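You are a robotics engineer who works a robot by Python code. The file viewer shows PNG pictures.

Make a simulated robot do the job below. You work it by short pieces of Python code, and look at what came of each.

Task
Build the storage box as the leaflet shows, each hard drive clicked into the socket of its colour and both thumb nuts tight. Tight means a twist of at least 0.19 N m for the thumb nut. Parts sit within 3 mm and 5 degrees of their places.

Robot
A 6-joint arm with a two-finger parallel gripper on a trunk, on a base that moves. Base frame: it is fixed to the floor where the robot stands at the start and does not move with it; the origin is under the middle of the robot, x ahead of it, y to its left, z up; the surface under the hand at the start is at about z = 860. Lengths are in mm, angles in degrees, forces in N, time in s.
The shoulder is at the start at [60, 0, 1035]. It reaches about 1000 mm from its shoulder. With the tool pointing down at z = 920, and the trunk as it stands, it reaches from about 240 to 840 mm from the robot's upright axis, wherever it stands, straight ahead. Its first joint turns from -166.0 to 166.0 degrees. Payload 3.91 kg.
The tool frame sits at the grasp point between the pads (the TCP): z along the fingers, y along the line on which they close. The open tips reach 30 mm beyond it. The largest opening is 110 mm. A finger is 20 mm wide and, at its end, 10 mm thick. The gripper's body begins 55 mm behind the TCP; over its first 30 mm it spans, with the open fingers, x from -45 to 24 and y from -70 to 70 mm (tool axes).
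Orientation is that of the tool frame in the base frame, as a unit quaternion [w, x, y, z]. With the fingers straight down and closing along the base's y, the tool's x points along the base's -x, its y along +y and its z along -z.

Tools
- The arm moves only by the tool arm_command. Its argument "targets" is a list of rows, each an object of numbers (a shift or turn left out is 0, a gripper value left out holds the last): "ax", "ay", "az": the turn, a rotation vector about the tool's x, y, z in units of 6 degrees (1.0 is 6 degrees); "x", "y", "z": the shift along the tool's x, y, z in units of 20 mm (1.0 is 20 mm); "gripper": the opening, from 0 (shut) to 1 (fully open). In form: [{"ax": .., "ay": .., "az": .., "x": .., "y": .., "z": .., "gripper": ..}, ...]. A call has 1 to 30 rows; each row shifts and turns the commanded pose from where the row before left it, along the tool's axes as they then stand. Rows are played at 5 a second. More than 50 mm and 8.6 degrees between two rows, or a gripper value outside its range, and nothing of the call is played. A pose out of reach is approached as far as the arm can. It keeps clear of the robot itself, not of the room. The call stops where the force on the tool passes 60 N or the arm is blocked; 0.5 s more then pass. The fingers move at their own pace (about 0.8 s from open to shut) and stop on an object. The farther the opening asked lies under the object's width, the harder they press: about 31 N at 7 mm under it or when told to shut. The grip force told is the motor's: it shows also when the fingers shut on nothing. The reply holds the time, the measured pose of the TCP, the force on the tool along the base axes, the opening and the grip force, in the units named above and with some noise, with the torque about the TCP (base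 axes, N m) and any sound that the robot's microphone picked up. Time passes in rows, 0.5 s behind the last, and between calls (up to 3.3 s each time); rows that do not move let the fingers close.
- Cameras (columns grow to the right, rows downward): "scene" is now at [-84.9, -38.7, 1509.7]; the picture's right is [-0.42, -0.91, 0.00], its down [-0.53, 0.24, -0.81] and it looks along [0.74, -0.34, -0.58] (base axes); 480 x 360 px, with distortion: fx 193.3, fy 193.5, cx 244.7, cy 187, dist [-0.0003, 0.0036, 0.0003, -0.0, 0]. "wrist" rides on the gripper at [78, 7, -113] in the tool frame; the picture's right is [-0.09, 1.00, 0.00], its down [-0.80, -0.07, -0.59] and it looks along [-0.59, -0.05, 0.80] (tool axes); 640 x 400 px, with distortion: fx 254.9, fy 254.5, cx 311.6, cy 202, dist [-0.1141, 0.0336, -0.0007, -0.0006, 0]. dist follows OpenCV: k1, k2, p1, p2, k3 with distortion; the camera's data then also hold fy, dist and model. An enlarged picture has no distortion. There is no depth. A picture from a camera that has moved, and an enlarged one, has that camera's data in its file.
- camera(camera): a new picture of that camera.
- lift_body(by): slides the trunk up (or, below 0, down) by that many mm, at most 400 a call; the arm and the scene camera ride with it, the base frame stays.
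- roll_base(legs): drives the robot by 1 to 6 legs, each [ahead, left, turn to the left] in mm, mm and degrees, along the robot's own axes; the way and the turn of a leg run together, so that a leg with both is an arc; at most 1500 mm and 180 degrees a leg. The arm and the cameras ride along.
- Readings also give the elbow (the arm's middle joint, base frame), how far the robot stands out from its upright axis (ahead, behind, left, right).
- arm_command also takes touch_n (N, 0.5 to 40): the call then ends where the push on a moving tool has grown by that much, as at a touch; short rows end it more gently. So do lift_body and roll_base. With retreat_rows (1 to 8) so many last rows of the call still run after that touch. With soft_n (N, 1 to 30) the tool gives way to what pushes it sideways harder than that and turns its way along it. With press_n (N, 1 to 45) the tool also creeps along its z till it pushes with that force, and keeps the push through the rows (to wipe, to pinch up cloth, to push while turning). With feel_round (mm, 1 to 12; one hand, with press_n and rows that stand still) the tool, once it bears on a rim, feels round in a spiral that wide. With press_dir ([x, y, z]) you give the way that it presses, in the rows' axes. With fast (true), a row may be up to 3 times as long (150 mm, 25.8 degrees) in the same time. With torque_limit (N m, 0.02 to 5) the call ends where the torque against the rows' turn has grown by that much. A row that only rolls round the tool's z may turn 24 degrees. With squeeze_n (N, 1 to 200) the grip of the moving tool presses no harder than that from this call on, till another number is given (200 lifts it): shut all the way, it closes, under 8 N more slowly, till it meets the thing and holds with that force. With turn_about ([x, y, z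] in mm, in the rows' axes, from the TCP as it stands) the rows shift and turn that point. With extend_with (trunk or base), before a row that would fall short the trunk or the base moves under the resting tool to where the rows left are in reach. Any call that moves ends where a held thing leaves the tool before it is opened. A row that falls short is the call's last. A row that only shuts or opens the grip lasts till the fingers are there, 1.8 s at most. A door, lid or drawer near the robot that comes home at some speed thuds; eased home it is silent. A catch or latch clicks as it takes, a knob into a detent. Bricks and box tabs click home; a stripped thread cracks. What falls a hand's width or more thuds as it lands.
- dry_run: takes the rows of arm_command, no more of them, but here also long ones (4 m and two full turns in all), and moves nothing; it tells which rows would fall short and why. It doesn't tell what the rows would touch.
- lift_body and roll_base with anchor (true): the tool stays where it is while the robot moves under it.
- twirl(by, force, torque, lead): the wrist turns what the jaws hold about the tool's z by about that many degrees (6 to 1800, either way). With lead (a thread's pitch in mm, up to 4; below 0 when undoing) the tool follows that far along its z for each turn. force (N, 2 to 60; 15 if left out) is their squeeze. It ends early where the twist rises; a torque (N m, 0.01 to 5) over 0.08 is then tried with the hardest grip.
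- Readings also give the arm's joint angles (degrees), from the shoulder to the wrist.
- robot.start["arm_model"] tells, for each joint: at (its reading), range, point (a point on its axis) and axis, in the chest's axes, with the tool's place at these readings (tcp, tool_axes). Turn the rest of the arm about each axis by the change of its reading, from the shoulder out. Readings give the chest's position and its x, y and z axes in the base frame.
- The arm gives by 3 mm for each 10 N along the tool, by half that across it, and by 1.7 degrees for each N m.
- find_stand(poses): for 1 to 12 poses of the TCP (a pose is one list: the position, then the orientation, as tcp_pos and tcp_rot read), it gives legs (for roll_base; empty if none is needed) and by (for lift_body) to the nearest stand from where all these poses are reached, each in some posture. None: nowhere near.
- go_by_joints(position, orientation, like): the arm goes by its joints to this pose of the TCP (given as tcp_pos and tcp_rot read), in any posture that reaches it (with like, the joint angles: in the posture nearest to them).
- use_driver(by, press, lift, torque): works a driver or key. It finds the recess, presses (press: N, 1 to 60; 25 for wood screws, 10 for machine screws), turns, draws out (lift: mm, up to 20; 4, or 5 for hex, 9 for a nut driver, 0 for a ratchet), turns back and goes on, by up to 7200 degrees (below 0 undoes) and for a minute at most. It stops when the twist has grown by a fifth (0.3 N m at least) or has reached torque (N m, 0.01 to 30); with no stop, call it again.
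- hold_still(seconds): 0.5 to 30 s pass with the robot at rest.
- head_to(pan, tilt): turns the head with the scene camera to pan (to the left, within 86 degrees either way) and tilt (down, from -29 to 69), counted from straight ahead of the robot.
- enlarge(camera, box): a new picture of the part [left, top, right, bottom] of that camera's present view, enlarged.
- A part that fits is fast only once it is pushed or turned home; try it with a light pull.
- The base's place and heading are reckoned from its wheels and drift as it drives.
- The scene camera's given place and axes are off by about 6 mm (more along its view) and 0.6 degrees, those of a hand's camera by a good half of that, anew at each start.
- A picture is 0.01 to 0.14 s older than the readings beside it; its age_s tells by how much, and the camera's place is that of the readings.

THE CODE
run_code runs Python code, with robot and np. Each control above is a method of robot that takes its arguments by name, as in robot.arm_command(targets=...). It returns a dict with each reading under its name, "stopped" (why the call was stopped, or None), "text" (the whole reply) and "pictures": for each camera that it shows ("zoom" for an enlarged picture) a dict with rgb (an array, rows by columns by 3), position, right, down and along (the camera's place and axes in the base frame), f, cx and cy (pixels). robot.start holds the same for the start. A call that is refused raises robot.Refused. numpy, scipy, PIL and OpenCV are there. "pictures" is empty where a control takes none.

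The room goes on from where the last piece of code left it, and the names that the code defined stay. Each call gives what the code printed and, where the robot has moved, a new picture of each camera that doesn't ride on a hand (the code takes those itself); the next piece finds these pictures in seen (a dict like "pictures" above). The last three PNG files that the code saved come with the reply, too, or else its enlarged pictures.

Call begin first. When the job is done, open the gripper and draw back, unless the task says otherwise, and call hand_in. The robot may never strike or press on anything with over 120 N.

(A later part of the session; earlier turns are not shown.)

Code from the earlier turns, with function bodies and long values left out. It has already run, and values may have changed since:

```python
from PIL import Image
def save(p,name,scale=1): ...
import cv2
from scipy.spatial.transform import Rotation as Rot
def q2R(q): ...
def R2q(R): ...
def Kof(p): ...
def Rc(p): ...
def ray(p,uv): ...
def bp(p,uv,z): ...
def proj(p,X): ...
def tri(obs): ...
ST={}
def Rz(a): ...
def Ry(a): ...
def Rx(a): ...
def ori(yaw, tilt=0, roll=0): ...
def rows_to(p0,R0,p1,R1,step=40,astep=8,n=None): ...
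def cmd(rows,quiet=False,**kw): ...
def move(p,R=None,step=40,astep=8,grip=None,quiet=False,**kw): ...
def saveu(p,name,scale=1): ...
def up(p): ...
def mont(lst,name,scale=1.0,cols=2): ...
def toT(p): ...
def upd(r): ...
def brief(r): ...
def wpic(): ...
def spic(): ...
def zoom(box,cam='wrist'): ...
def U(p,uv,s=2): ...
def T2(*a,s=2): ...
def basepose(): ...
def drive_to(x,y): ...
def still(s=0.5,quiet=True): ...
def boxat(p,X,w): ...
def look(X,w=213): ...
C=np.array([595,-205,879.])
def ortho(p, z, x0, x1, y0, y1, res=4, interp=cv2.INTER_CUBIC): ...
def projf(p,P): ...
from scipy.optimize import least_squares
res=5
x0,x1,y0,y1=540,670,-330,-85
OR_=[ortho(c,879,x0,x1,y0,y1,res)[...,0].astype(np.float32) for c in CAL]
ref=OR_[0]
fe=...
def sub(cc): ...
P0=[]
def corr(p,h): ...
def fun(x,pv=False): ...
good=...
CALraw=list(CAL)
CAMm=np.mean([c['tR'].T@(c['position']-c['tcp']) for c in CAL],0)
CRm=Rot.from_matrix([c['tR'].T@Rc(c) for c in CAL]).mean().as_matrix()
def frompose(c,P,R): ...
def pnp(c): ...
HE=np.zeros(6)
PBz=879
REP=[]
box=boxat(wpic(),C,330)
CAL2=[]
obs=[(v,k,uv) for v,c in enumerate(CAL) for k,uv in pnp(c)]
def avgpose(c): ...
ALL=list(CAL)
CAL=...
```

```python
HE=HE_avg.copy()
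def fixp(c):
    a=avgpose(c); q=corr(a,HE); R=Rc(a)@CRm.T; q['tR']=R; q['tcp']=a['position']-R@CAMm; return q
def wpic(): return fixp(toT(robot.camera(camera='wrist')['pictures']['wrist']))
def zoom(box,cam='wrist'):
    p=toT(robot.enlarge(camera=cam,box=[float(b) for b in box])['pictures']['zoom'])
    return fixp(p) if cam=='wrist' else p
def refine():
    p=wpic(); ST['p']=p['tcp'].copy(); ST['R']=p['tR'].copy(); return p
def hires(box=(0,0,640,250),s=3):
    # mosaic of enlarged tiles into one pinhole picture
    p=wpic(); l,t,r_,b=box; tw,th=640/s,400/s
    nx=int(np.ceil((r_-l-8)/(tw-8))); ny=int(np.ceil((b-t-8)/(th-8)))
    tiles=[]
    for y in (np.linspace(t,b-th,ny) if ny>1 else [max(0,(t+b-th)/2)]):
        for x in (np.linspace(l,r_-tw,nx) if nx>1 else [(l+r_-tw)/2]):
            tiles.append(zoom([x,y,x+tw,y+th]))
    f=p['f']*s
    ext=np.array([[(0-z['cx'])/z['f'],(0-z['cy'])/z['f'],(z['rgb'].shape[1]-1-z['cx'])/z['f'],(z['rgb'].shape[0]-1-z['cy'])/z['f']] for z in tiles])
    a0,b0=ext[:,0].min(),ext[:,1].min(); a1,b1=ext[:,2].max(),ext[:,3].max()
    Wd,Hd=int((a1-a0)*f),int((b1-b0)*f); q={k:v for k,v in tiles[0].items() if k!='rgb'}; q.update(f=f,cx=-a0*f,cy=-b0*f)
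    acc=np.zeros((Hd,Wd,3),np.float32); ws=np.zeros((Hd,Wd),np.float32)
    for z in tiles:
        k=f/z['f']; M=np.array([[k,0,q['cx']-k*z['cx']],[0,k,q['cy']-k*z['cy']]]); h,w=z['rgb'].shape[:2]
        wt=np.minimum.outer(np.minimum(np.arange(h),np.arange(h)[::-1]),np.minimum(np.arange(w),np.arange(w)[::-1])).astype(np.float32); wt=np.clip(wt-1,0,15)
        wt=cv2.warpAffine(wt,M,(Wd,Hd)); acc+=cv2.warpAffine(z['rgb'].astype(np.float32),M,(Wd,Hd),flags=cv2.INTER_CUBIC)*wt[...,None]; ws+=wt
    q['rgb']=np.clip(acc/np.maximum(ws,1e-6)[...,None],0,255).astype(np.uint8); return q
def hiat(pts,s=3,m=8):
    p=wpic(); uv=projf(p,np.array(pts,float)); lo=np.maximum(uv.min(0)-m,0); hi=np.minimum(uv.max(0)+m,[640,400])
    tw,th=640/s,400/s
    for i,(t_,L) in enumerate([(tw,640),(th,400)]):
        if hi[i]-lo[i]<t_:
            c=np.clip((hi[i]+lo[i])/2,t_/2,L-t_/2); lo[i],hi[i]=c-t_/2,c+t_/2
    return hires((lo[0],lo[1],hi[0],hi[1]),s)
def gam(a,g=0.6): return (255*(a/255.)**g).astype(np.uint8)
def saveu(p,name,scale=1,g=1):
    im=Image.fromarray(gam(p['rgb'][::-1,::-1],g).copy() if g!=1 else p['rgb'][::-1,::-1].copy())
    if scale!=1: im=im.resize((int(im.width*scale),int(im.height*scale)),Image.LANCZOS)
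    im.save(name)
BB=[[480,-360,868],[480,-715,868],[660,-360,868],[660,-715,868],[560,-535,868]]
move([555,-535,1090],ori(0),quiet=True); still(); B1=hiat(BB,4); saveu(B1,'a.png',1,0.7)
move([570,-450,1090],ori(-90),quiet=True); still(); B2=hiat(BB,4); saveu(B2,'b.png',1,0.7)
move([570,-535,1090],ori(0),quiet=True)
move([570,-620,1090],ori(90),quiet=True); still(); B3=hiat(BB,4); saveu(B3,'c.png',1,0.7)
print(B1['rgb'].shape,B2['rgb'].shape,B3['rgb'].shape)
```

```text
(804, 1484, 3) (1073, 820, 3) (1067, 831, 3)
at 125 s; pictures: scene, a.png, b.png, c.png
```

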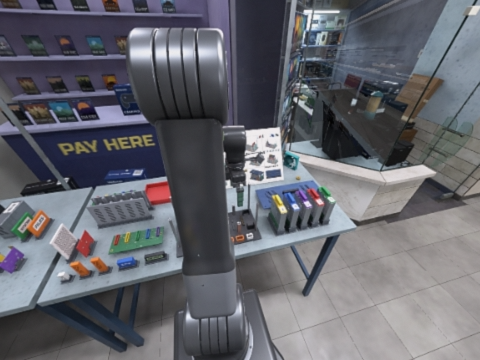

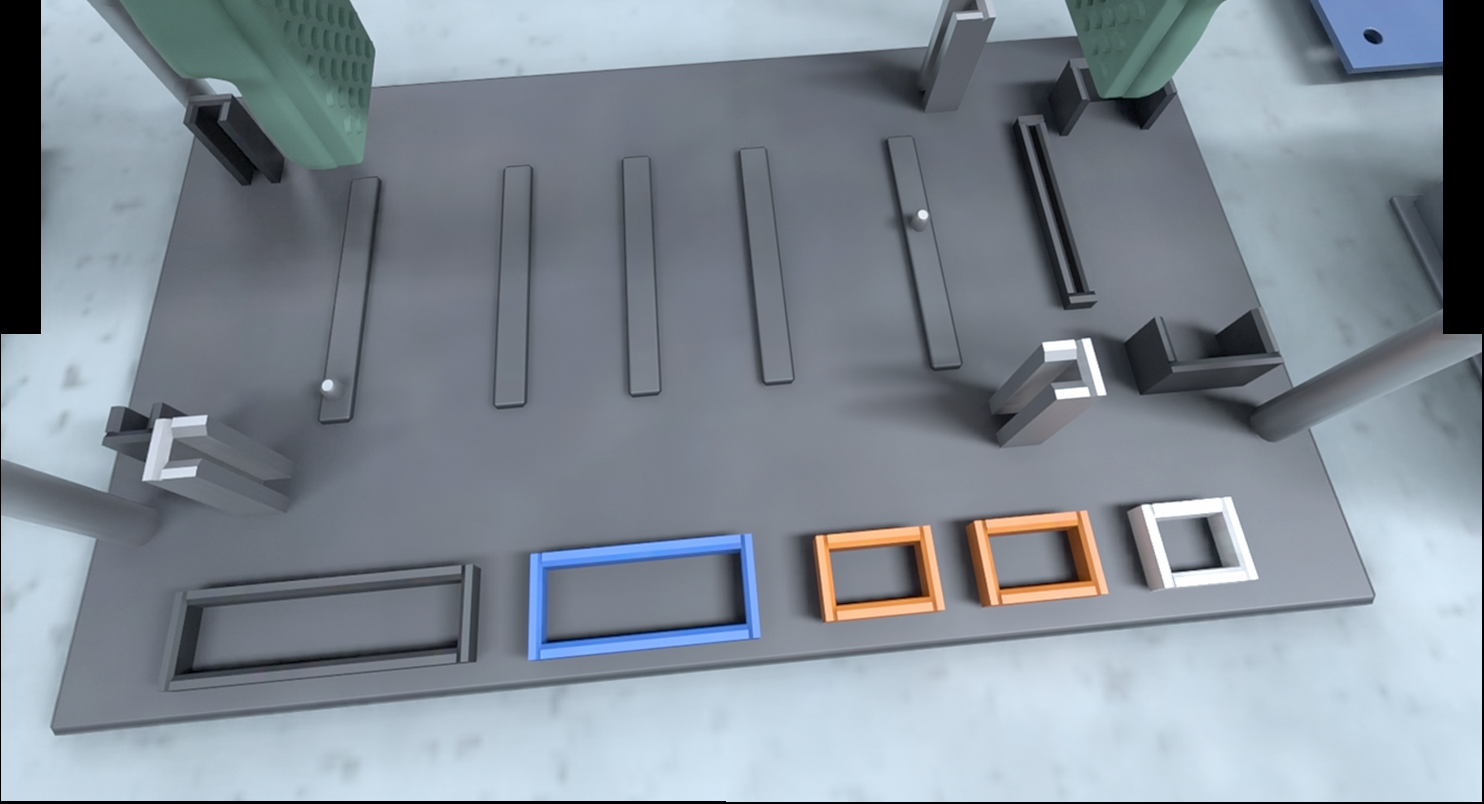

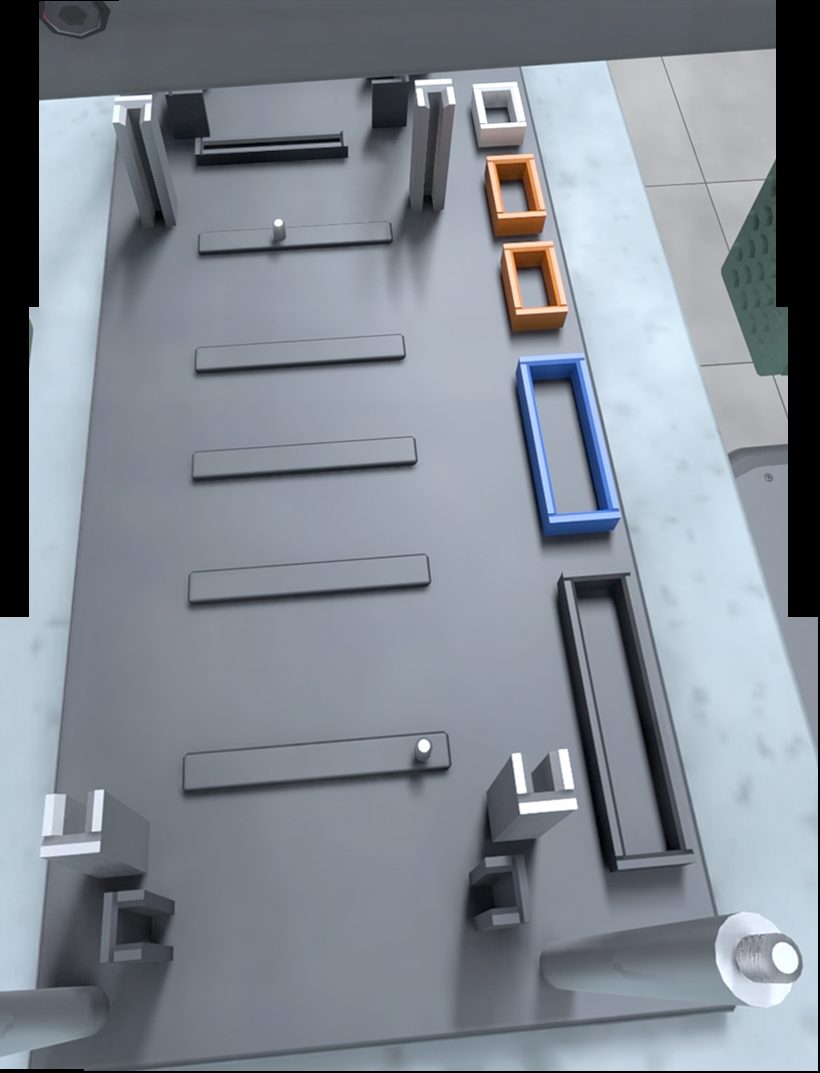

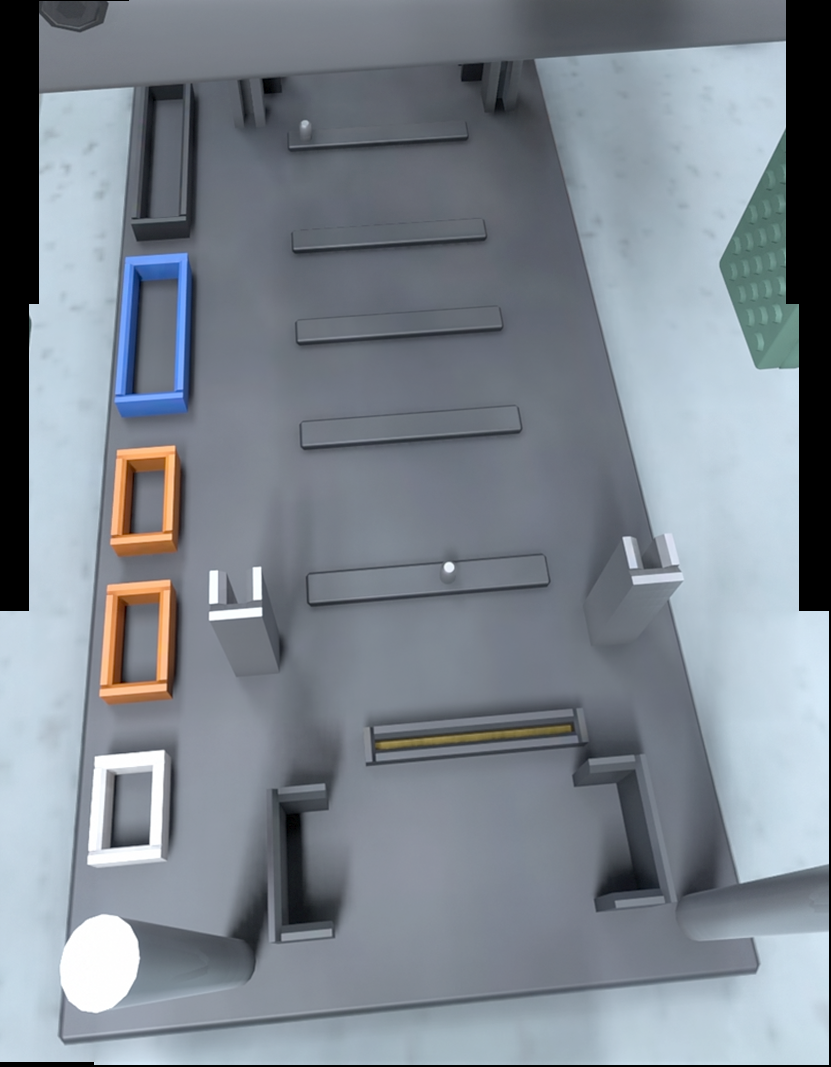

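```python
def T1(*a): return T2(*a,s=1)
for n,a in dict(FL=(B1,(52,726),B2,(733,1007)),FR=(B1,(1374,596),B3,(62,1037)),
 pinL=(B1,(327,386),B2,(424,746),B3,(305,124)),pinR=(B1,(922,215),B2,(278,223),B3,(448,568)),
 bBL=(B1,(530,554),B2,(546,519),B3,(187,254)),bBR=(B1,(752,534),B2,(520,359),B3,(184,397)),bFR=(B1,(761,638),B2,(583,355),B3,(116,401)),bFL=(B1,(528,660),B2,(619,513),B3,(125,257)),
 wFR=(B1,(1257,579),B2,(517,83),B3,(89,853)),wBR=(B1,(1232,497),B2,(473,85),B3,(162,849)),
 oFR=(B1,(1108,593),B2,(534,156),B3,(101,689)),
 dFL=(B1,(162,691),B2,(692,854)),
 gFR_FR=(B1,(1106,394),B2,(453,80),B3,(210,613)),gFR_BR=(B1,(1090,338),B2,(415,82),B3,(263,610)),
 gFL_FL=(B1,(143,481),B2,(576,809)),gFL_BL=(B1,(156,420),B2,(519,812)),
 gBR_FR=(B1,(996,17),B2,(152,96),B3,(633,579)),
 fanF=(B1,(1283,362),B3,(270,940)),
 filtF=(B1,(102,444),B2,(530,923)),
 slotF=(B1,(1097,299),B2,(343,131),B3,(367,757)),
 rib=(B1,(659,392),B2,(415,437),B3,(297,337)),
 ).items(): print(n,T1(*a))
```

```text
FL (array([ 488.1, -355.9,  870.2]), [(-0.5, 0.7), (-0.6, -0.4)])
FR (array([ 482.1, -703.7,  872.5]), [(-0.3, -0.3), (-0.3, 0.2)])
pinL (array([ 560.1, -420.1,  884. ]), [(-0.4, 0.5), (-1.1, -0.3), (-0.4, 0.0)])
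pinR (array([ 593.4, -603.1,  884.2]), [(-0.2, 0.1), (-1.8, -0.2), (-2.1, 0.2)])
bBL (array([ 512.9, -479.8,  884.2]), [(-2.3, 2.4), (-3.8, -1.2), (-1.6, 0.3)])
bBR (array([ 511.6, -537.9,  883. ]), [(2.0, 0.6), (-0.1, 0.7), (0.3, -1.0)])
bFR (array([ 488.9, -537.4,  883.2]), [(2.5, 1.7), (-1.2, 0.8), (-0.1, -1.4)])
bFL (array([ 489.9, -479.5,  885. ]), [(-1.7, 2.2), (-2.9, -0.8), (-1.1, 0.1)])
wFR (array([ 489.1, -667.2,  885.8]), [(3.9, 2.3), (-1.4, 0.9), (0.1, -2.3)])
wBR (array([ 507.9, -668.2,  885.4]), [(4.6, 2.2), (-1.4, 1.2), (0.3, -2.8)])
oFR (array([ 489.6, -627.7,  884.8]), [(4.2, 0.8), (-0.5, 1.4), (0.2, -2.1)])
dFL (array([ 492.5, -388.3,  883.3]), [(-1.8, 2.4), (-2.1, -1.1)])
gFR_FR (array([ 526.9, -623.9,  936.1]), [(3.4, 0.3), (-0.1, 1.3), (0.4, -1.8)])
gFR_BR (array([ 540.2, -624.4,  935.6]), [(3.4, 1.3), (-1.3, 1.1), (-0.3, -2.0)])
gFL_FL (array([ 530.6, -396.7,  933.9]), [(-0.8, 1.0), (-1.0, -0.6)])
gFL_BL (array([ 543.6, -397.1,  934.6]), [(-1.3, 1.5), (-1.6, -0.9)])
gBR_FR (array([ 634. , -625.9,  935.5]), [(2.4, 0.6), (-1.5, 0.8), (-1.2, -1.7)])
fanF (array([ 536.5, -689.8,  900.2]), [(0.1, 0.1), (0.1, -0.0)])
filtF (array([ 543. , -377. ,  918.6]), [(-0.7, 0.8), (-0.8, -0.5)])
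slotF (array([ 564.1, -651.3,  880.1]), [(2.3, 1.9), (-3.3, 0.4), (-2.8, -1.7)])
rib (array([ 551.1, -515.1,  876.5]), [(2.0, 1.0), (-0.8, 0.8), (-0.0, -1.2)])
at 125 s; pictures: none, as the robot has not moved
```

```python
move([570,-620,1150],ori(0),quiet=True)
move([480,-900,1250],ori(0,0),quiet=True,grip=30); still()
Fp=hires((180,110,430,260),4)
def intool(p):
    q=dict(p); R=p['tR']; q['position']=R.T@(p['position']-p['tcp'])
    for k in ('right','down','along'): q[k]=R.T@p[k]
    return q
from PIL import ImageDraw
def plane_img(p,o,ea,eb,ar,br,res=8,grid=10,g=1,lab=True):
    # image columns: a from ar[0] to ar[1]; rows: b from br[0] to br[1]
    na,nb=int(abs(ar[1]-ar[0])*res),int(abs(br[1]-br[0])*res); sa,sb=np.sign(ar[1]-ar[0]),np.sign(br[1]-br[0])
    A=ar[0]+sa*(np.arange(na)+.5)/res; B=br[0]+sb*(np.arange(nb)+.5)/res
    P=np.array(o,float)+A[None,:,None]*np.array(ea,float)+B[:,None,None]*np.array(eb,float)
    uv=projf(p,P.reshape(-1,3)).reshape(nb,na,2).astype(np.float32)
    im=cv2.remap(p['rgb'],uv[...,0],uv[...,1],cv2.INTER_CUBIC)
    if g!=1: im=gam(im,g)
    im=Image.fromarray(im); d=ImageDraw.Draw(im,'RGBA')
    if grid:
        for a in np.arange(np.ceil(min(ar)/grid)*grid,max(ar),grid):
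            c=(a-ar[0])*sa*res-.5; d.line([(c,0),(c,nb)],fill=(255,255,0,70)); d.text((c+2,2),'%g'%a,fill=(255,0,255,255))
        for b in np.arange(np.ceil(min(br)/grid)*grid,max(br),grid):
            c=(b-br[0])*sb*res-.5; d.line([(0,c),(na,c)],fill=(255,255,0,70)); d.text((2,c+2),'%g'%b,fill=(255,0,255,255))
    return np.array(im)
Image.fromarray(plane_img(intool(Fp),[10,0,0],[0,1,0],[0,0,1],(60,-60),(-65,40),9,5,0.7)).save('a.png')
r=upd(robot.head_to(pan=-42,tilt=25))
S=spic(); u,v=projf(S,ST['p']+[0,0,70])[0]; z=zoom([u-70,v-52,u+70,v+53],'scene'); save(z,'b.png',2); print(ST['w'])
```

```text
30.5
at 132 s; pictures: scene, a.png, b.png
```

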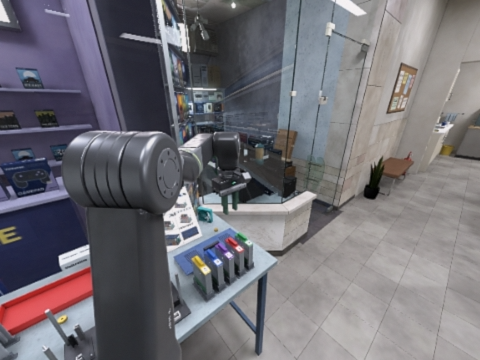

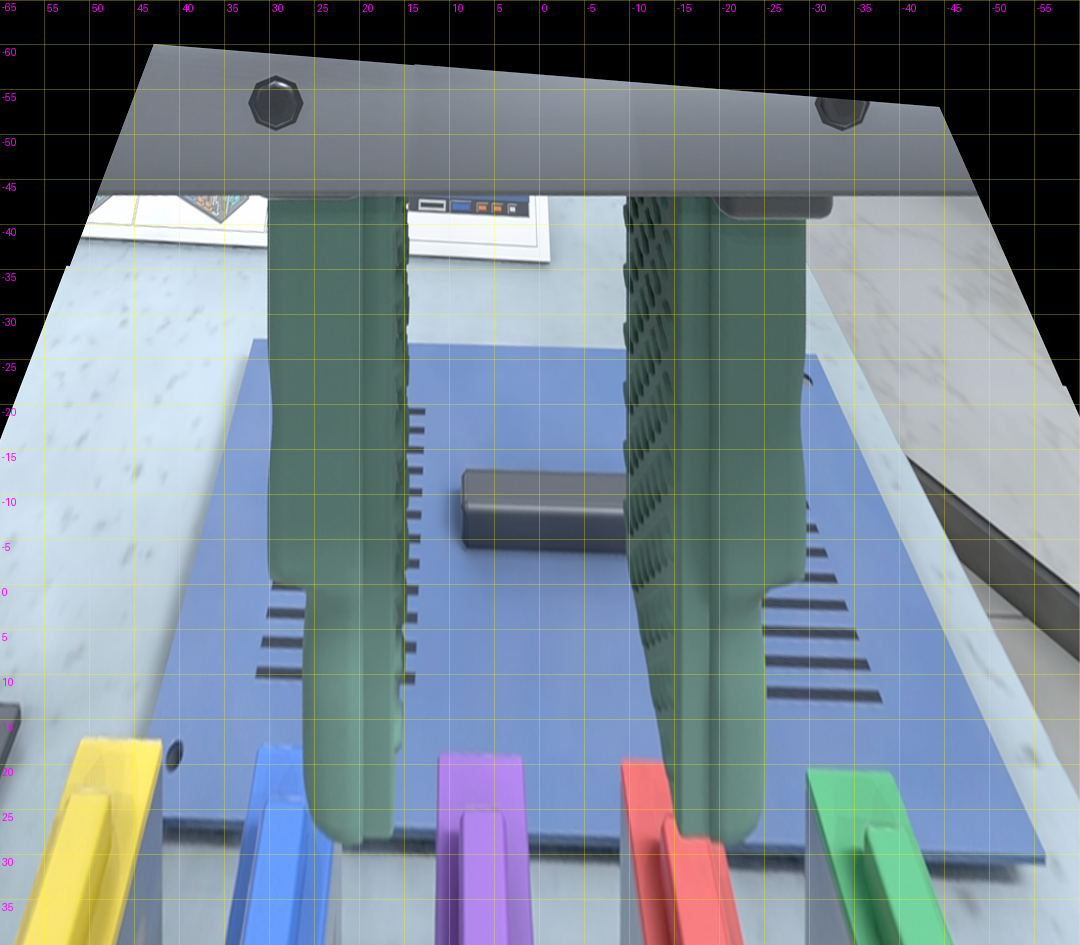

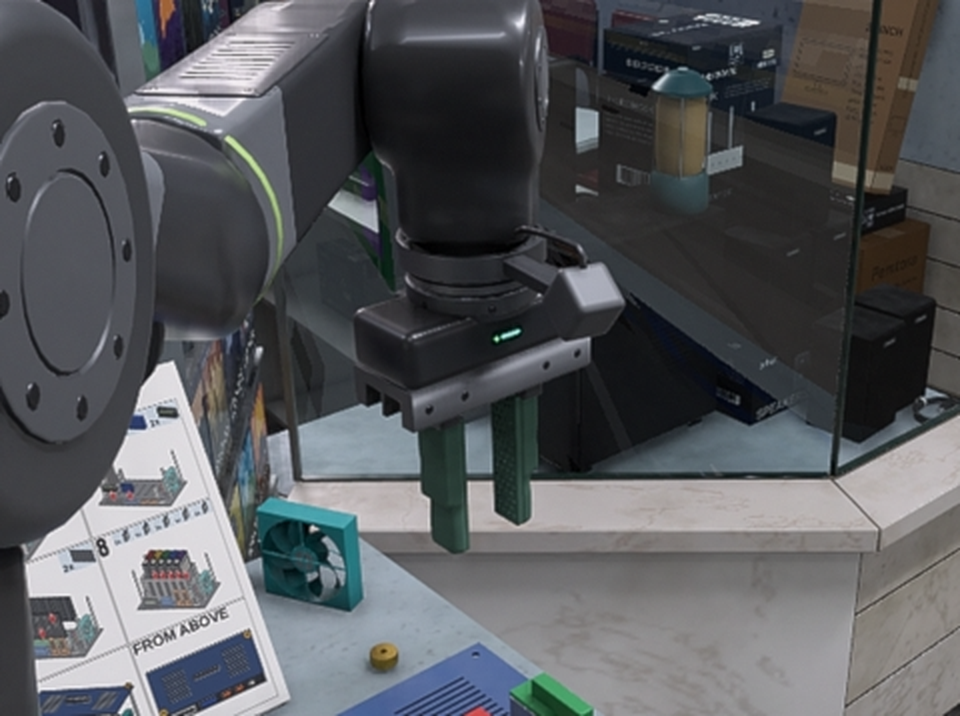

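```python
move([520,-560,1200],ori(0),quiet=True,grip=110)
MAIN=basepose()
drive_to(120,-1020)
r=move([800,-1080,1130],ori(0,0)); still()
W=wpic(); saveu(W,'a.png',2)
r=upd(robot.head_to(pan=-10,tilt=35))
print(ST['r']['text'])
```

```text
t 138.1 p [  518.2 -1101.6  1199.1] yaw -0.4 z [    2.    -4. -1000.] F [ 0.1  0.5 -0.9] T [-0.01  0.01 -0.01] w 110.0 0.0  
base [  112.1 -1018.1    -1. ]
t 140.3 p [  800.5 -1077.1  1129.6] yaw 0.1 z [   -0.     2. -1000.] F [-0.2 -0.6 -0.6] T [-0.02 -0.    0.01] w 110.0 0.1  
clock: 142.2
tcp_pos: [538.1, -1229.6, 1129.2]
tcp_rot: [0.001, 0.112, 0.994, 0.001]
wrist_force: [0.2, 0.2, -0.5]
torque: [-0.01, 0.02, -0.01]
grip_width: 110.0
gripper_force: 0.0
joint angles: [-1.4, 45.3, 0.0, 52.3, 0.1, 82.3, 0.3]
elbow: [208.3, -1092.6, 1432.2]
trunk travel left (down, up): [-509.0, 31.0]
robot x, y, heading: [-119.8, -1017.2, -14.0]
stands out: [730.0, 280.0, 280.0, 280.0]
chest position: [-111.8, -1018.9, 1094.0]
chest axes: [[0.9708, -0.2397, -0.0017], [0.2397, 0.9708, 0.0], [0.0016, -0.0004, 1.0]]
head pan, tilt: [-10.1, 35.1]
at 142 s; pictures: scene, a.png
```

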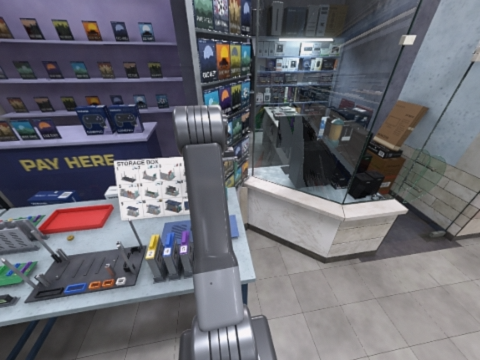

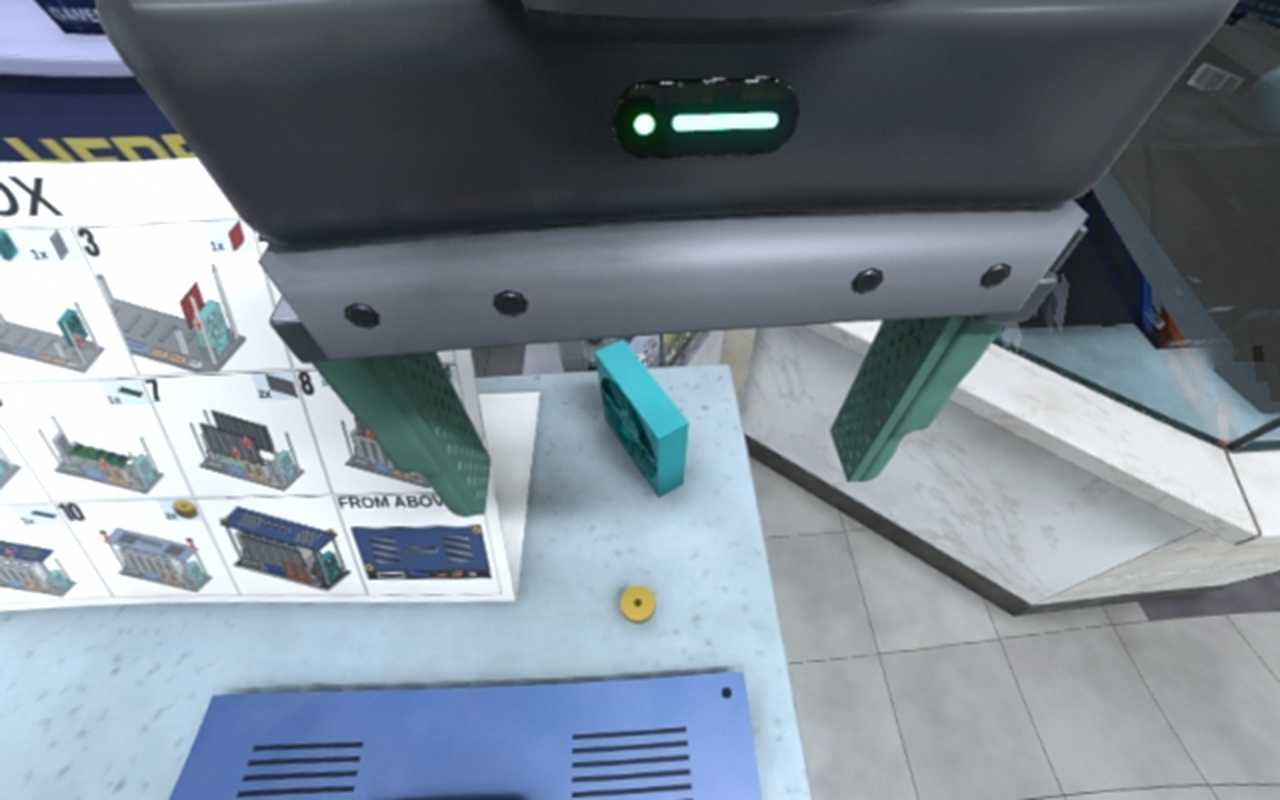

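```python
print(bp(*U(W,(671,491)),862),bp(*U(W,(637,603)),874))
drive_to(137,-1050)
upd(robot.lift_body(by=-80))
FB=[[890,-1120,862],[890,-1050,862],[1000,-1120,960],[1000,-1030,960],[890,-1120,960]]
move([840,-1030,1080],ori(0,10)); still(); F1=hiat(FB,5); saveu(F1,'a.png',1.3)
move([820,-1230,1060],ori(35,15)); still(); F2=hiat(FB,5); saveu(F2,'b.png',1.3)
print(F1['rgb'].shape,F2['rgb'].shape)
```

```text
[  910.5  -1096.18   862.  ] [  820.28 -1062.07   874.  ]
t 143.4 p [  826.2 -1112.3  1129.6] yaw 0.1 z [   -0.     2. -1000.] F [ 0.5 -0.5  0.5] T [ 0.03 -0.03  0.  ] w 110.0 0.0  
base [  138.9 -1050.5    -1. ]
t 146.7 p [  838.6 -1032.   1077.3] yaw 0.2 z [ 168.    3. -986.] F [0.9 0.7 1. ] T [-0.02 -0.03 -0.02] w 110.0 0.0  
t 149.4 p [  818.6 -1229.8  1062. ] yaw 34.5 z [ 219.  146. -965.] F [-0.9  0.5  0.3] T [0.04 0.05 0.  ] w 110.0 0.1  
(688, 676, 3) (651, 663, 3)
at 150 s; pictures: scene, a.png, b.png
```

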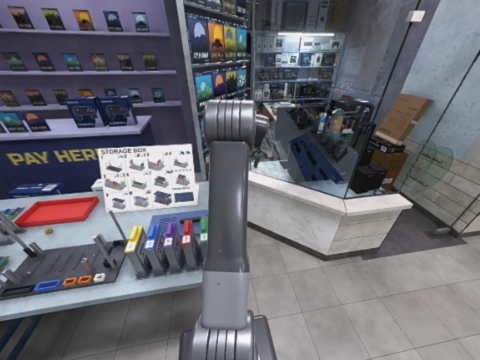

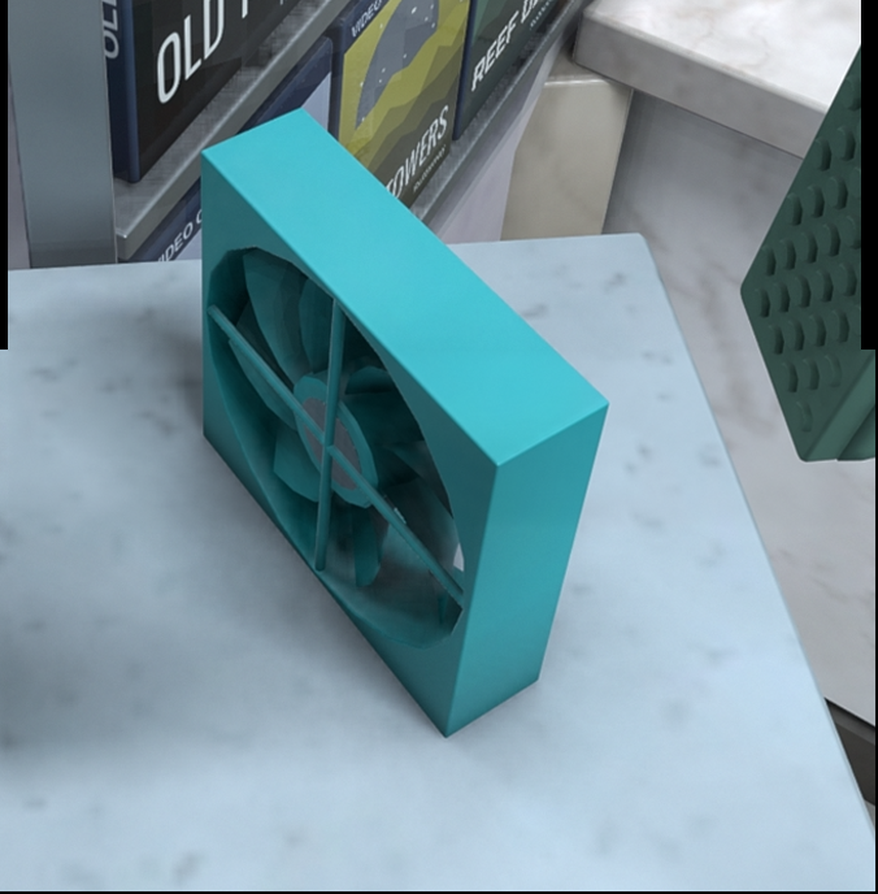

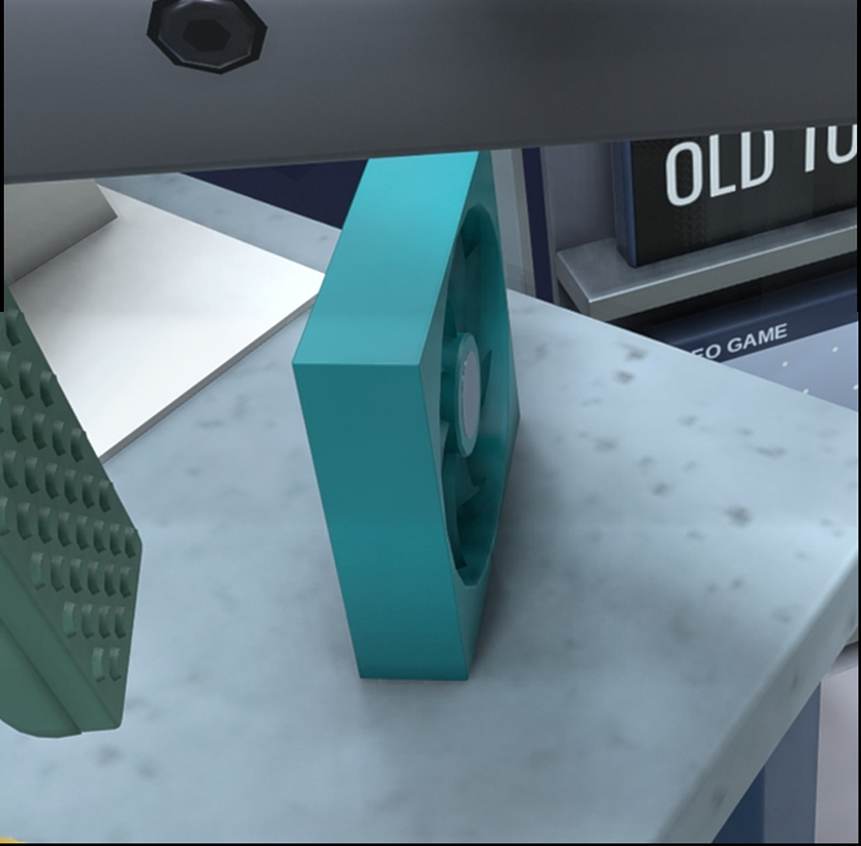

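```python
a=T2(F1,(498,466),F2,(293,364),s=1.3); b=T2(F1,(608,405),F2,(419,365),s=1.3); c=T2(F1,(447,737),F2,(361,677),s=1.3); d=T2(F1,(538,679),F2,(468,680),s=1.3)
print(a,b,c,d,sep='\n')
zt=(a[0][2]+b[0][2])/2
cs=np.array([bp(*U(F1,uv,1.3),zt) for uv in [(498,466),(608,405),(302,108),(202,152)]]); print(cs)
FC=cs.mean(0); dv=(cs[2]+cs[3]-cs[0]-cs[1])/2; fy=np.degrees(np.arctan2(dv[1],dv[0])); print(FC,np.linalg.norm(dv),np.linalg.norm(cs[0]-cs[1]),fy)
def dry(p,R):
    r=robot.dry_run(targets=rows_to(ST['p'],ST['R'],p,R,n=3)); print(r['text'])
dry(FC+[0,0,10],ori(fy)); dry(FC+[0,0,60],ori(fy))
```

```text
(array([  906.4, -1086.1,   951. ]), [(0.0, 1.6), (0.7, -1.2)])
(array([  917.5, -1107.9,   950.8]), [(0.0, 2.6), (1.1, -2.0)])
(array([  906.5, -1086.3,   859.9]), [(0.0, 1.1), (0.5, -0.8)])
(array([  917.7, -1108. ,   859.4]), [(0.0, 1.1), (0.5, -0.8)])
[[  906.07 -1086.04   950.9 ]
 [  916.66 -1107.64   950.9 ]
 [  999.11 -1067.23   950.9 ]
 [  988.1  -1045.37   950.9 ]]
[  952.49 -1076.57   950.9 ] 91.69373657069549 24.06192445328373 26.240255412605045
every row is in reach
every row is in reach
at 150 s; pictures: scene
```

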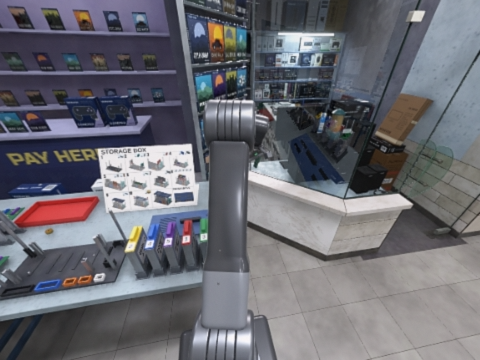

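```python
def go(p,R=None,tol=0.6,atol=0.25,n=3,**kw):
    if R is None: R=ST['R']
    r=move(p,R,quiet=True,**kw)
    if r['stopped']: return r
    for i in range(n):
        refine()
        e=np.linalg.norm(ST['p']-p); a=np.degrees(Rot.from_matrix(ST['R'].T@R).magnitude())
        if e<tol and a<atol: break
        r=move(p,R,quiet=True)
        if r['stopped']: return r
    refine(); brief(ST['r']); return r
def grip(w,n=1,**kw):
    r=cmd([dict(gripper=float(w/110))]*n,**kw); return r
def overlay(p,segs,name,scale=1,g=1,col=(255,0,255)):
    im=Image.fromarray(gam(p['rgb'][::-1,::-1],g).copy()); h,w=p['rgb'].shape[:2]
    im=im.resize((int(w*scale),int(h*scale)),Image.LANCZOS); d=ImageDraw.Draw(im)
    for k,poly in enumerate(segs):
        uv=projf(p,np.array(poly,float)); uv=(np.array([w-1,h-1])-uv+.5)*scale-.5
        if len(uv)==1: d.ellipse([uv[0,0]-2,uv[0,1]-2,uv[0,0]+2,uv[0,1]+2],outline=col)
        else: d.line([tuple(x) for x in uv],fill=col,width=1)
    im.save(name)
def rect(c,lx,ly,yaw=0):
    return [np.array(c,float)+Rz(yaw)@np.array([sx*lx/2,sy*ly/2,0]) for sx,sy in [(-1,-1),(1,-1),(1,1),(-1,1),(-1,-1)]]
Pg=FC+Rz(fy)@np.array([-6,0,5])
move([850,-1150,1040],ori(fy,5),quiet=True,grip=55)
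go(Pg+[0,0,50],ori(fy))
p=hires((200,20,430,240),3); overlay(p,[rect(FC,92,25,fy)],'a.png',1.3)
```

```text
t 155.4 p [  947.7 -1078.9  1006. ] yaw 26.0 z [   -0.    -2. -1000.] F [-0.3  0.   0.5] T [-0.02 -0.05  0.03] w 55.3 0.0
at 155 s; pictures: scene, a.png
```

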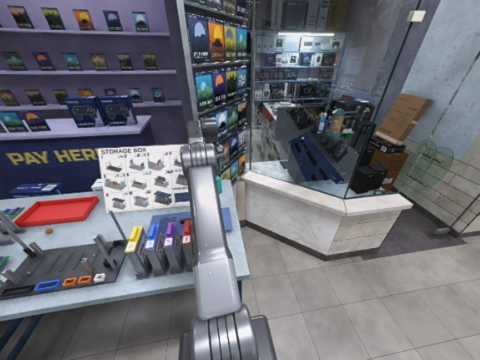

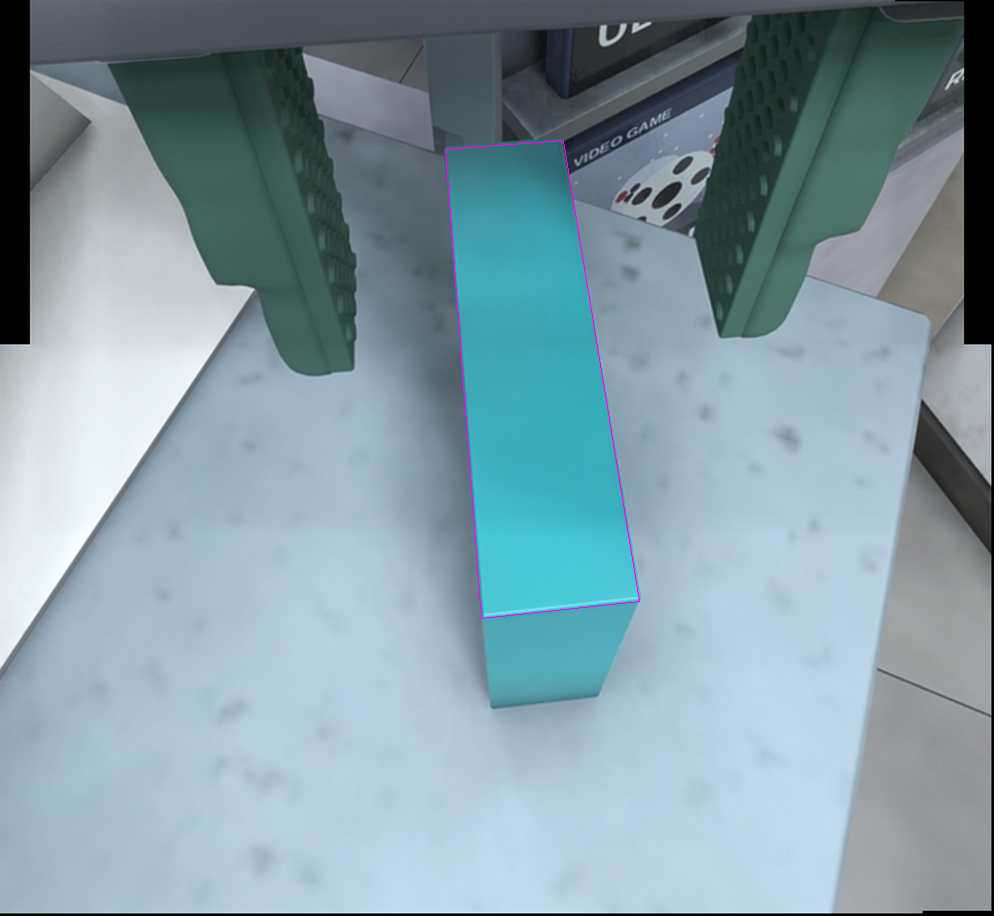

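```python
def box3(c,lx,ly,lz,R=np.eye(3)):
    # c: centre of the top face
    t=[np.array(c,float)+R@np.array([sx*lx/2,sy*ly/2,0]) for sx,sy in [(-1,-1),(1,-1),(1,1),(-1,1),(-1,-1)]]
    b=[q-R[:,2]*lz for q in t]
    return [t,b]+[[t[i],b[i]] for i in range(4)]
HELD={}
def hold(c,Rp,dims):
    refine(); HELD.update(c=ST['R'].T@(np.array(c,float)-ST['p']),R=ST['R'].T@Rp,dims=dims); print('held',HELD['c'])
def heldbox(p): return box3(p['tcp']+p['tR']@HELD['c'],*HELD['dims'],R=p['tR']@HELD['R'])
go(Pg,ori(fy),step=20)
grip(28); grip(0); 
hold(FC,Rz(fy),(92,25,92))
move(ST['p']+[0,0,40],step=15); still()
p=hires((200,0,430,240),3); overlay(p,heldbox(p),'a.png',1.3)
```

```text
t 157.1 p [  947.1 -1079.1   956.2] yaw 26.1 z [   -1.     2. -1000.] F [ 0.3 -0.7  0. ] T [-0.01  0.01 -0.02] w 55.3 0.0  
t 157.8 p [  947.1 -1079.    956.1] yaw 26.1 z [   -4.     1. -1000.] F [-0.2 -0.   0.1] T [-0.    0.01 -0.01] w 28.4 0.1  ['mean force: [0.02, 0.18, 0.28]']
t 158.6 p [  947.9 -1079.2   956.2] yaw 26.1 z [   -5.     2. -1000.] F [ 0.4  0.3 -0.1] T [-0.    0.02  0.04] w 24.6 30.5  ['mean force: [0.13, -0.04, -0.03]']
held [-5.89 -0.25  5.12]
t 159.7 p [  947.7 -1078.7   997.7] yaw 26.1 z [   -4.     1. -1000.] F [-0.6 -1.  -0.3] T [0.01 0.02 0.  ] w 24.6 31.7
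at 160 s; pictures: scene, a.png
```

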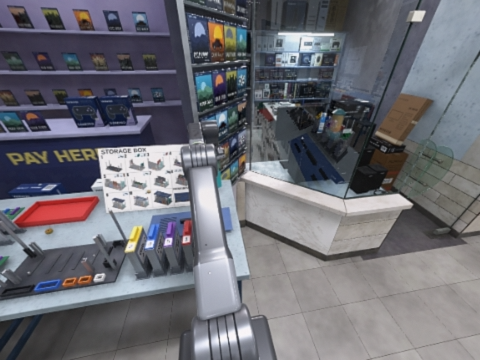

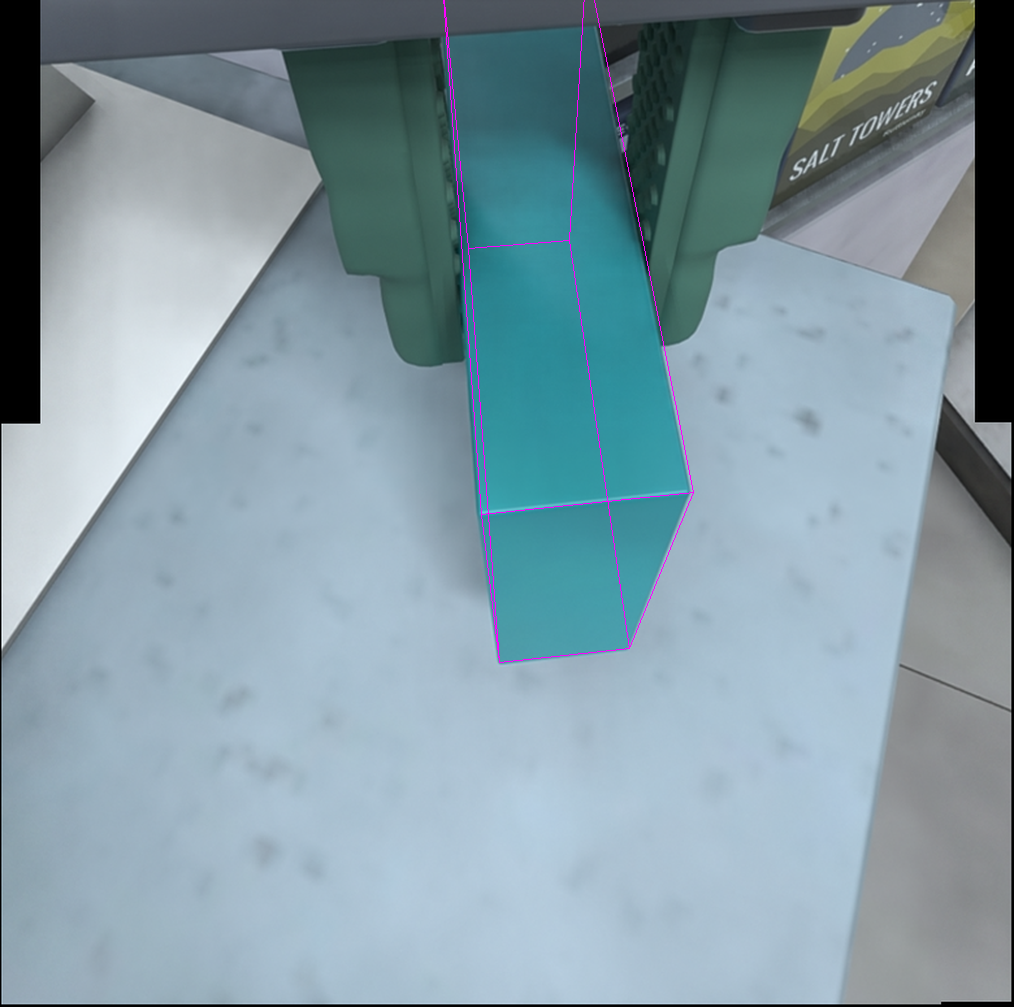

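```python
move([800,-1080,1100],ori(10),quiet=True); move([640,-1050,1200],ori(0),quiet=True)
upd(robot.lift_body(by=60))
move([560,-1050,1220],ori(0),quiet=True)
drive_to(122,-480)
PTS=dict(FL=(0,(52,726),1,(733,1007)),FR=(0,(1374,596),2,(62,1037)),
 pinL=(0,(327,386),1,(424,746),2,(305,124)),pinR=(0,(922,215),1,(278,223),2,(448,568)),
 bBL=(0,(530,554),1,(546,519),2,(187,254)),bBR=(0,(752,534),1,(520,359),2,(184,397)),bFR=(0,(761,638),1,(583,355),2,(116,401)),bFL=(0,(528,660),1,(619,513),2,(125,257)),
 wFR=(0,(1257,579),1,(517,83),2,(89,853)),wBR=(0,(1232,497),1,(473,85),2,(162,849)),
 oFR=(0,(1108,593),1,(534,156),2,(101,689)),dFL=(0,(162,691),1,(692,854)),
 gFR_FR=(0,(1106,394),1,(453,80),2,(210,613)),gFR_BR=(0,(1090,338),1,(415,82),2,(263,610)),
 gFL_FL=(0,(143,481),1,(576,809)),gFL_BL=(0,(156,420),1,(519,812)),gBR_FR=(0,(996,17),1,(152,96),2,(633,579)),
 fanF=(0,(1283,362),2,(270,940)),filtF=(0,(102,444),1,(530,923)),rib=(0,(659,392),1,(415,437),2,(297,337)))
def BA(views,PTS,s=1,sig=(.35,.35,.45,.06,.06,.06),pix=1.0):
    names=list(PTS); ob=[(a[i],k,U(views[a[i]],a[i+1],s)[1]) for k,n in enumerate(names) for a in [PTS[n]] for i in range(0,len(a),2)]
    X0=[tri([(views[v],uv) for v,kk,uv in ob if kk==k])[0] for k in range(len(names))]
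    nv=len(views)
    def f(x):
        D=x[:6*nv].reshape(-1,6); P=x[6*nv:].reshape(-1,3); cs=[corr(c,d) for c,d in zip(views,D)]
        return np.r_[np.concatenate([projf(cs[v],P[k])[0]-uv for v,k,uv in ob])/pix,(D/np.array(sig)).ravel()]
    r=least_squares(f,np.r_[np.zeros(6*nv),np.ravel(X0)],x_scale='jac')
    D=r.x[:6*nv].reshape(-1,6); print('rms',np.sqrt((r.fun[:2*len(ob)]**2).mean())*pix,D)
    return [corr(c,d) for c,d in zip(views,D)],dict(zip(names,r.x[6*nv:].reshape(-1,3)))
BV,BP=BA([B1,B2,B3],PTS)
for k,v in BP.items(): print(k,v)
```

```text
t 169.5 p [ 543.7 -472.4 1220.9] yaw -0.3 z [   -1.    10. -1000.] F [ 1.4 -0.1 -1.4] T [ 0.03 -0.01  0.  ] w 24.6 30.9  
base [ 126.3 -467.2   -1.3]
rms 0.8507252086593909 [[ 0.2  -0.1   0.77 -0.01  0.02  0.01]
 [-0.21  0.2  -0.3  -0.06 -0.05 -0.01]
 [-0.   -0.02 -0.37 -0.04 -0.01 -0.02]]
FL [ 488.21 -356.39  871.42]
FR [ 482.36 -703.7   871.47]
pinL [ 559.98 -420.32  885.  ]
pinR [ 593.24 -602.95  884.86]
bBL [ 512.89 -479.77  885.19]
bBR [ 511.68 -537.96  883.95]
bFR [ 488.94 -537.46  884.12]
bFL [ 489.99 -479.47  886.02]
wFR [ 489.13 -666.85  886.68]
wBR [ 507.87 -667.84  886.44]
oFR [ 489.71 -627.54  885.91]
dFL [ 492.52 -388.68  884.82]
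gFR_FR [ 526.92 -623.78  936.84]
gFR_BR [ 540.08 -624.27  936.37]
gFL_FL [ 530.55 -396.98  934.82]
gFL_BL [ 543.48 -397.43  935.58]
gBR_FR [ 633.74 -625.7   936.12]
fanF [ 536.76 -689.76  899.3 ]
filtF [ 542.86 -377.4   919.53]
rib [ 550.94 -515.15  877.35]
at 169 s; pictures: scene
```

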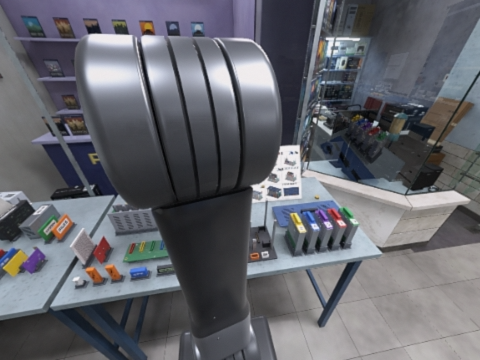

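```python
def xform(p,R,t):
    q=dict(p); q['position']=R@p['position']+t
    for k in ('right','down','along'): q[k]=R@p[k]
    if 'tcp' in p: q['tcp']=R@p['tcp']+t; q['tR']=R@p['tR']
    return q
Rb=Rz(0.965); cb=np.array([565,-535,0.]); tb=cb-Rb@cb
BM=[xform(v,Rb,tb) for v in BV]
for k,v in BP.items(): print(k,Rb@v+tb)
def top(p,z,xr,yr,res=8,grid=5,g=0.6): return plane_img(p,[0,0,z],[0,1,0],[1,0,0],(max(yr),min(yr)),(max(xr),min(xr)),res,grid,g)
mont([top(BM[0],900,(528,650),(-650,-700),7,5,0.5),top(BM[2],900,(528,650),(-650,-700),7,5,0.5),top(BM[0],881,(550,640),(-635,-665),9,5,0.5),top(BM[2],881,(550,640),(-635,-665),9,5,0.5)],'a.png',1,4)
mont([top(BM[0],919.5,(532,650),(-368,-400),8,5,0.5),top(BM[1],919.5,(532,650),(-368,-400),8,5,0.5),top(BM[1],936,(520,655),(-388,-420),7,5,0.8),top(BM[2],936,(520,655),(-605,-637),7,5,0.8)],'b.png',1,4)
mont([top(BM[0],885.3,(482,520),(-380,-545),9,5,0.7),top(BM[1],885.3,(482,520),(-380,-545),9,5,0.7),top(BM[0],885.3,(482,520),(-520,-685),9,5,1),top(BM[2],885.3,(482,520),(-520,-685),9,5,1)],'c.png',1,1)
```

```text
FL [ 485.21 -357.71  871.42]
FR [ 485.22 -705.07  871.47]
pinL [ 558.05 -420.42  885.  ]
pinR [ 594.38 -602.47  884.86]
bBL [ 511.97 -480.66  885.19]
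bBR [ 511.74 -538.86  883.95]
bFR [ 488.99 -538.74  884.12]
bFL [ 489.07 -480.74  886.02]
wFR [ 491.36 -668.11  886.68]
wBR [ 510.12 -668.78  886.44]
oFR [ 491.28 -628.79  885.91]
dFL [ 490.07 -389.92  884.82]
gFR_FR [ 528.43 -624.41  936.84]
gFR_BR [ 541.58 -624.67  936.37]
gFL_FL [ 528.24 -397.58  934.82]
gFL_BL [ 541.17 -397.81  935.58]
gBR_FR [ 635.26 -624.53  936.12]
fanF [ 539.37 -690.21  899.3 ]
filtF [ 540.21 -377.8   919.53]
rib [ 550.6  -515.39  877.35]
at 169 s; pictures: a.png, b.png, c.png
```

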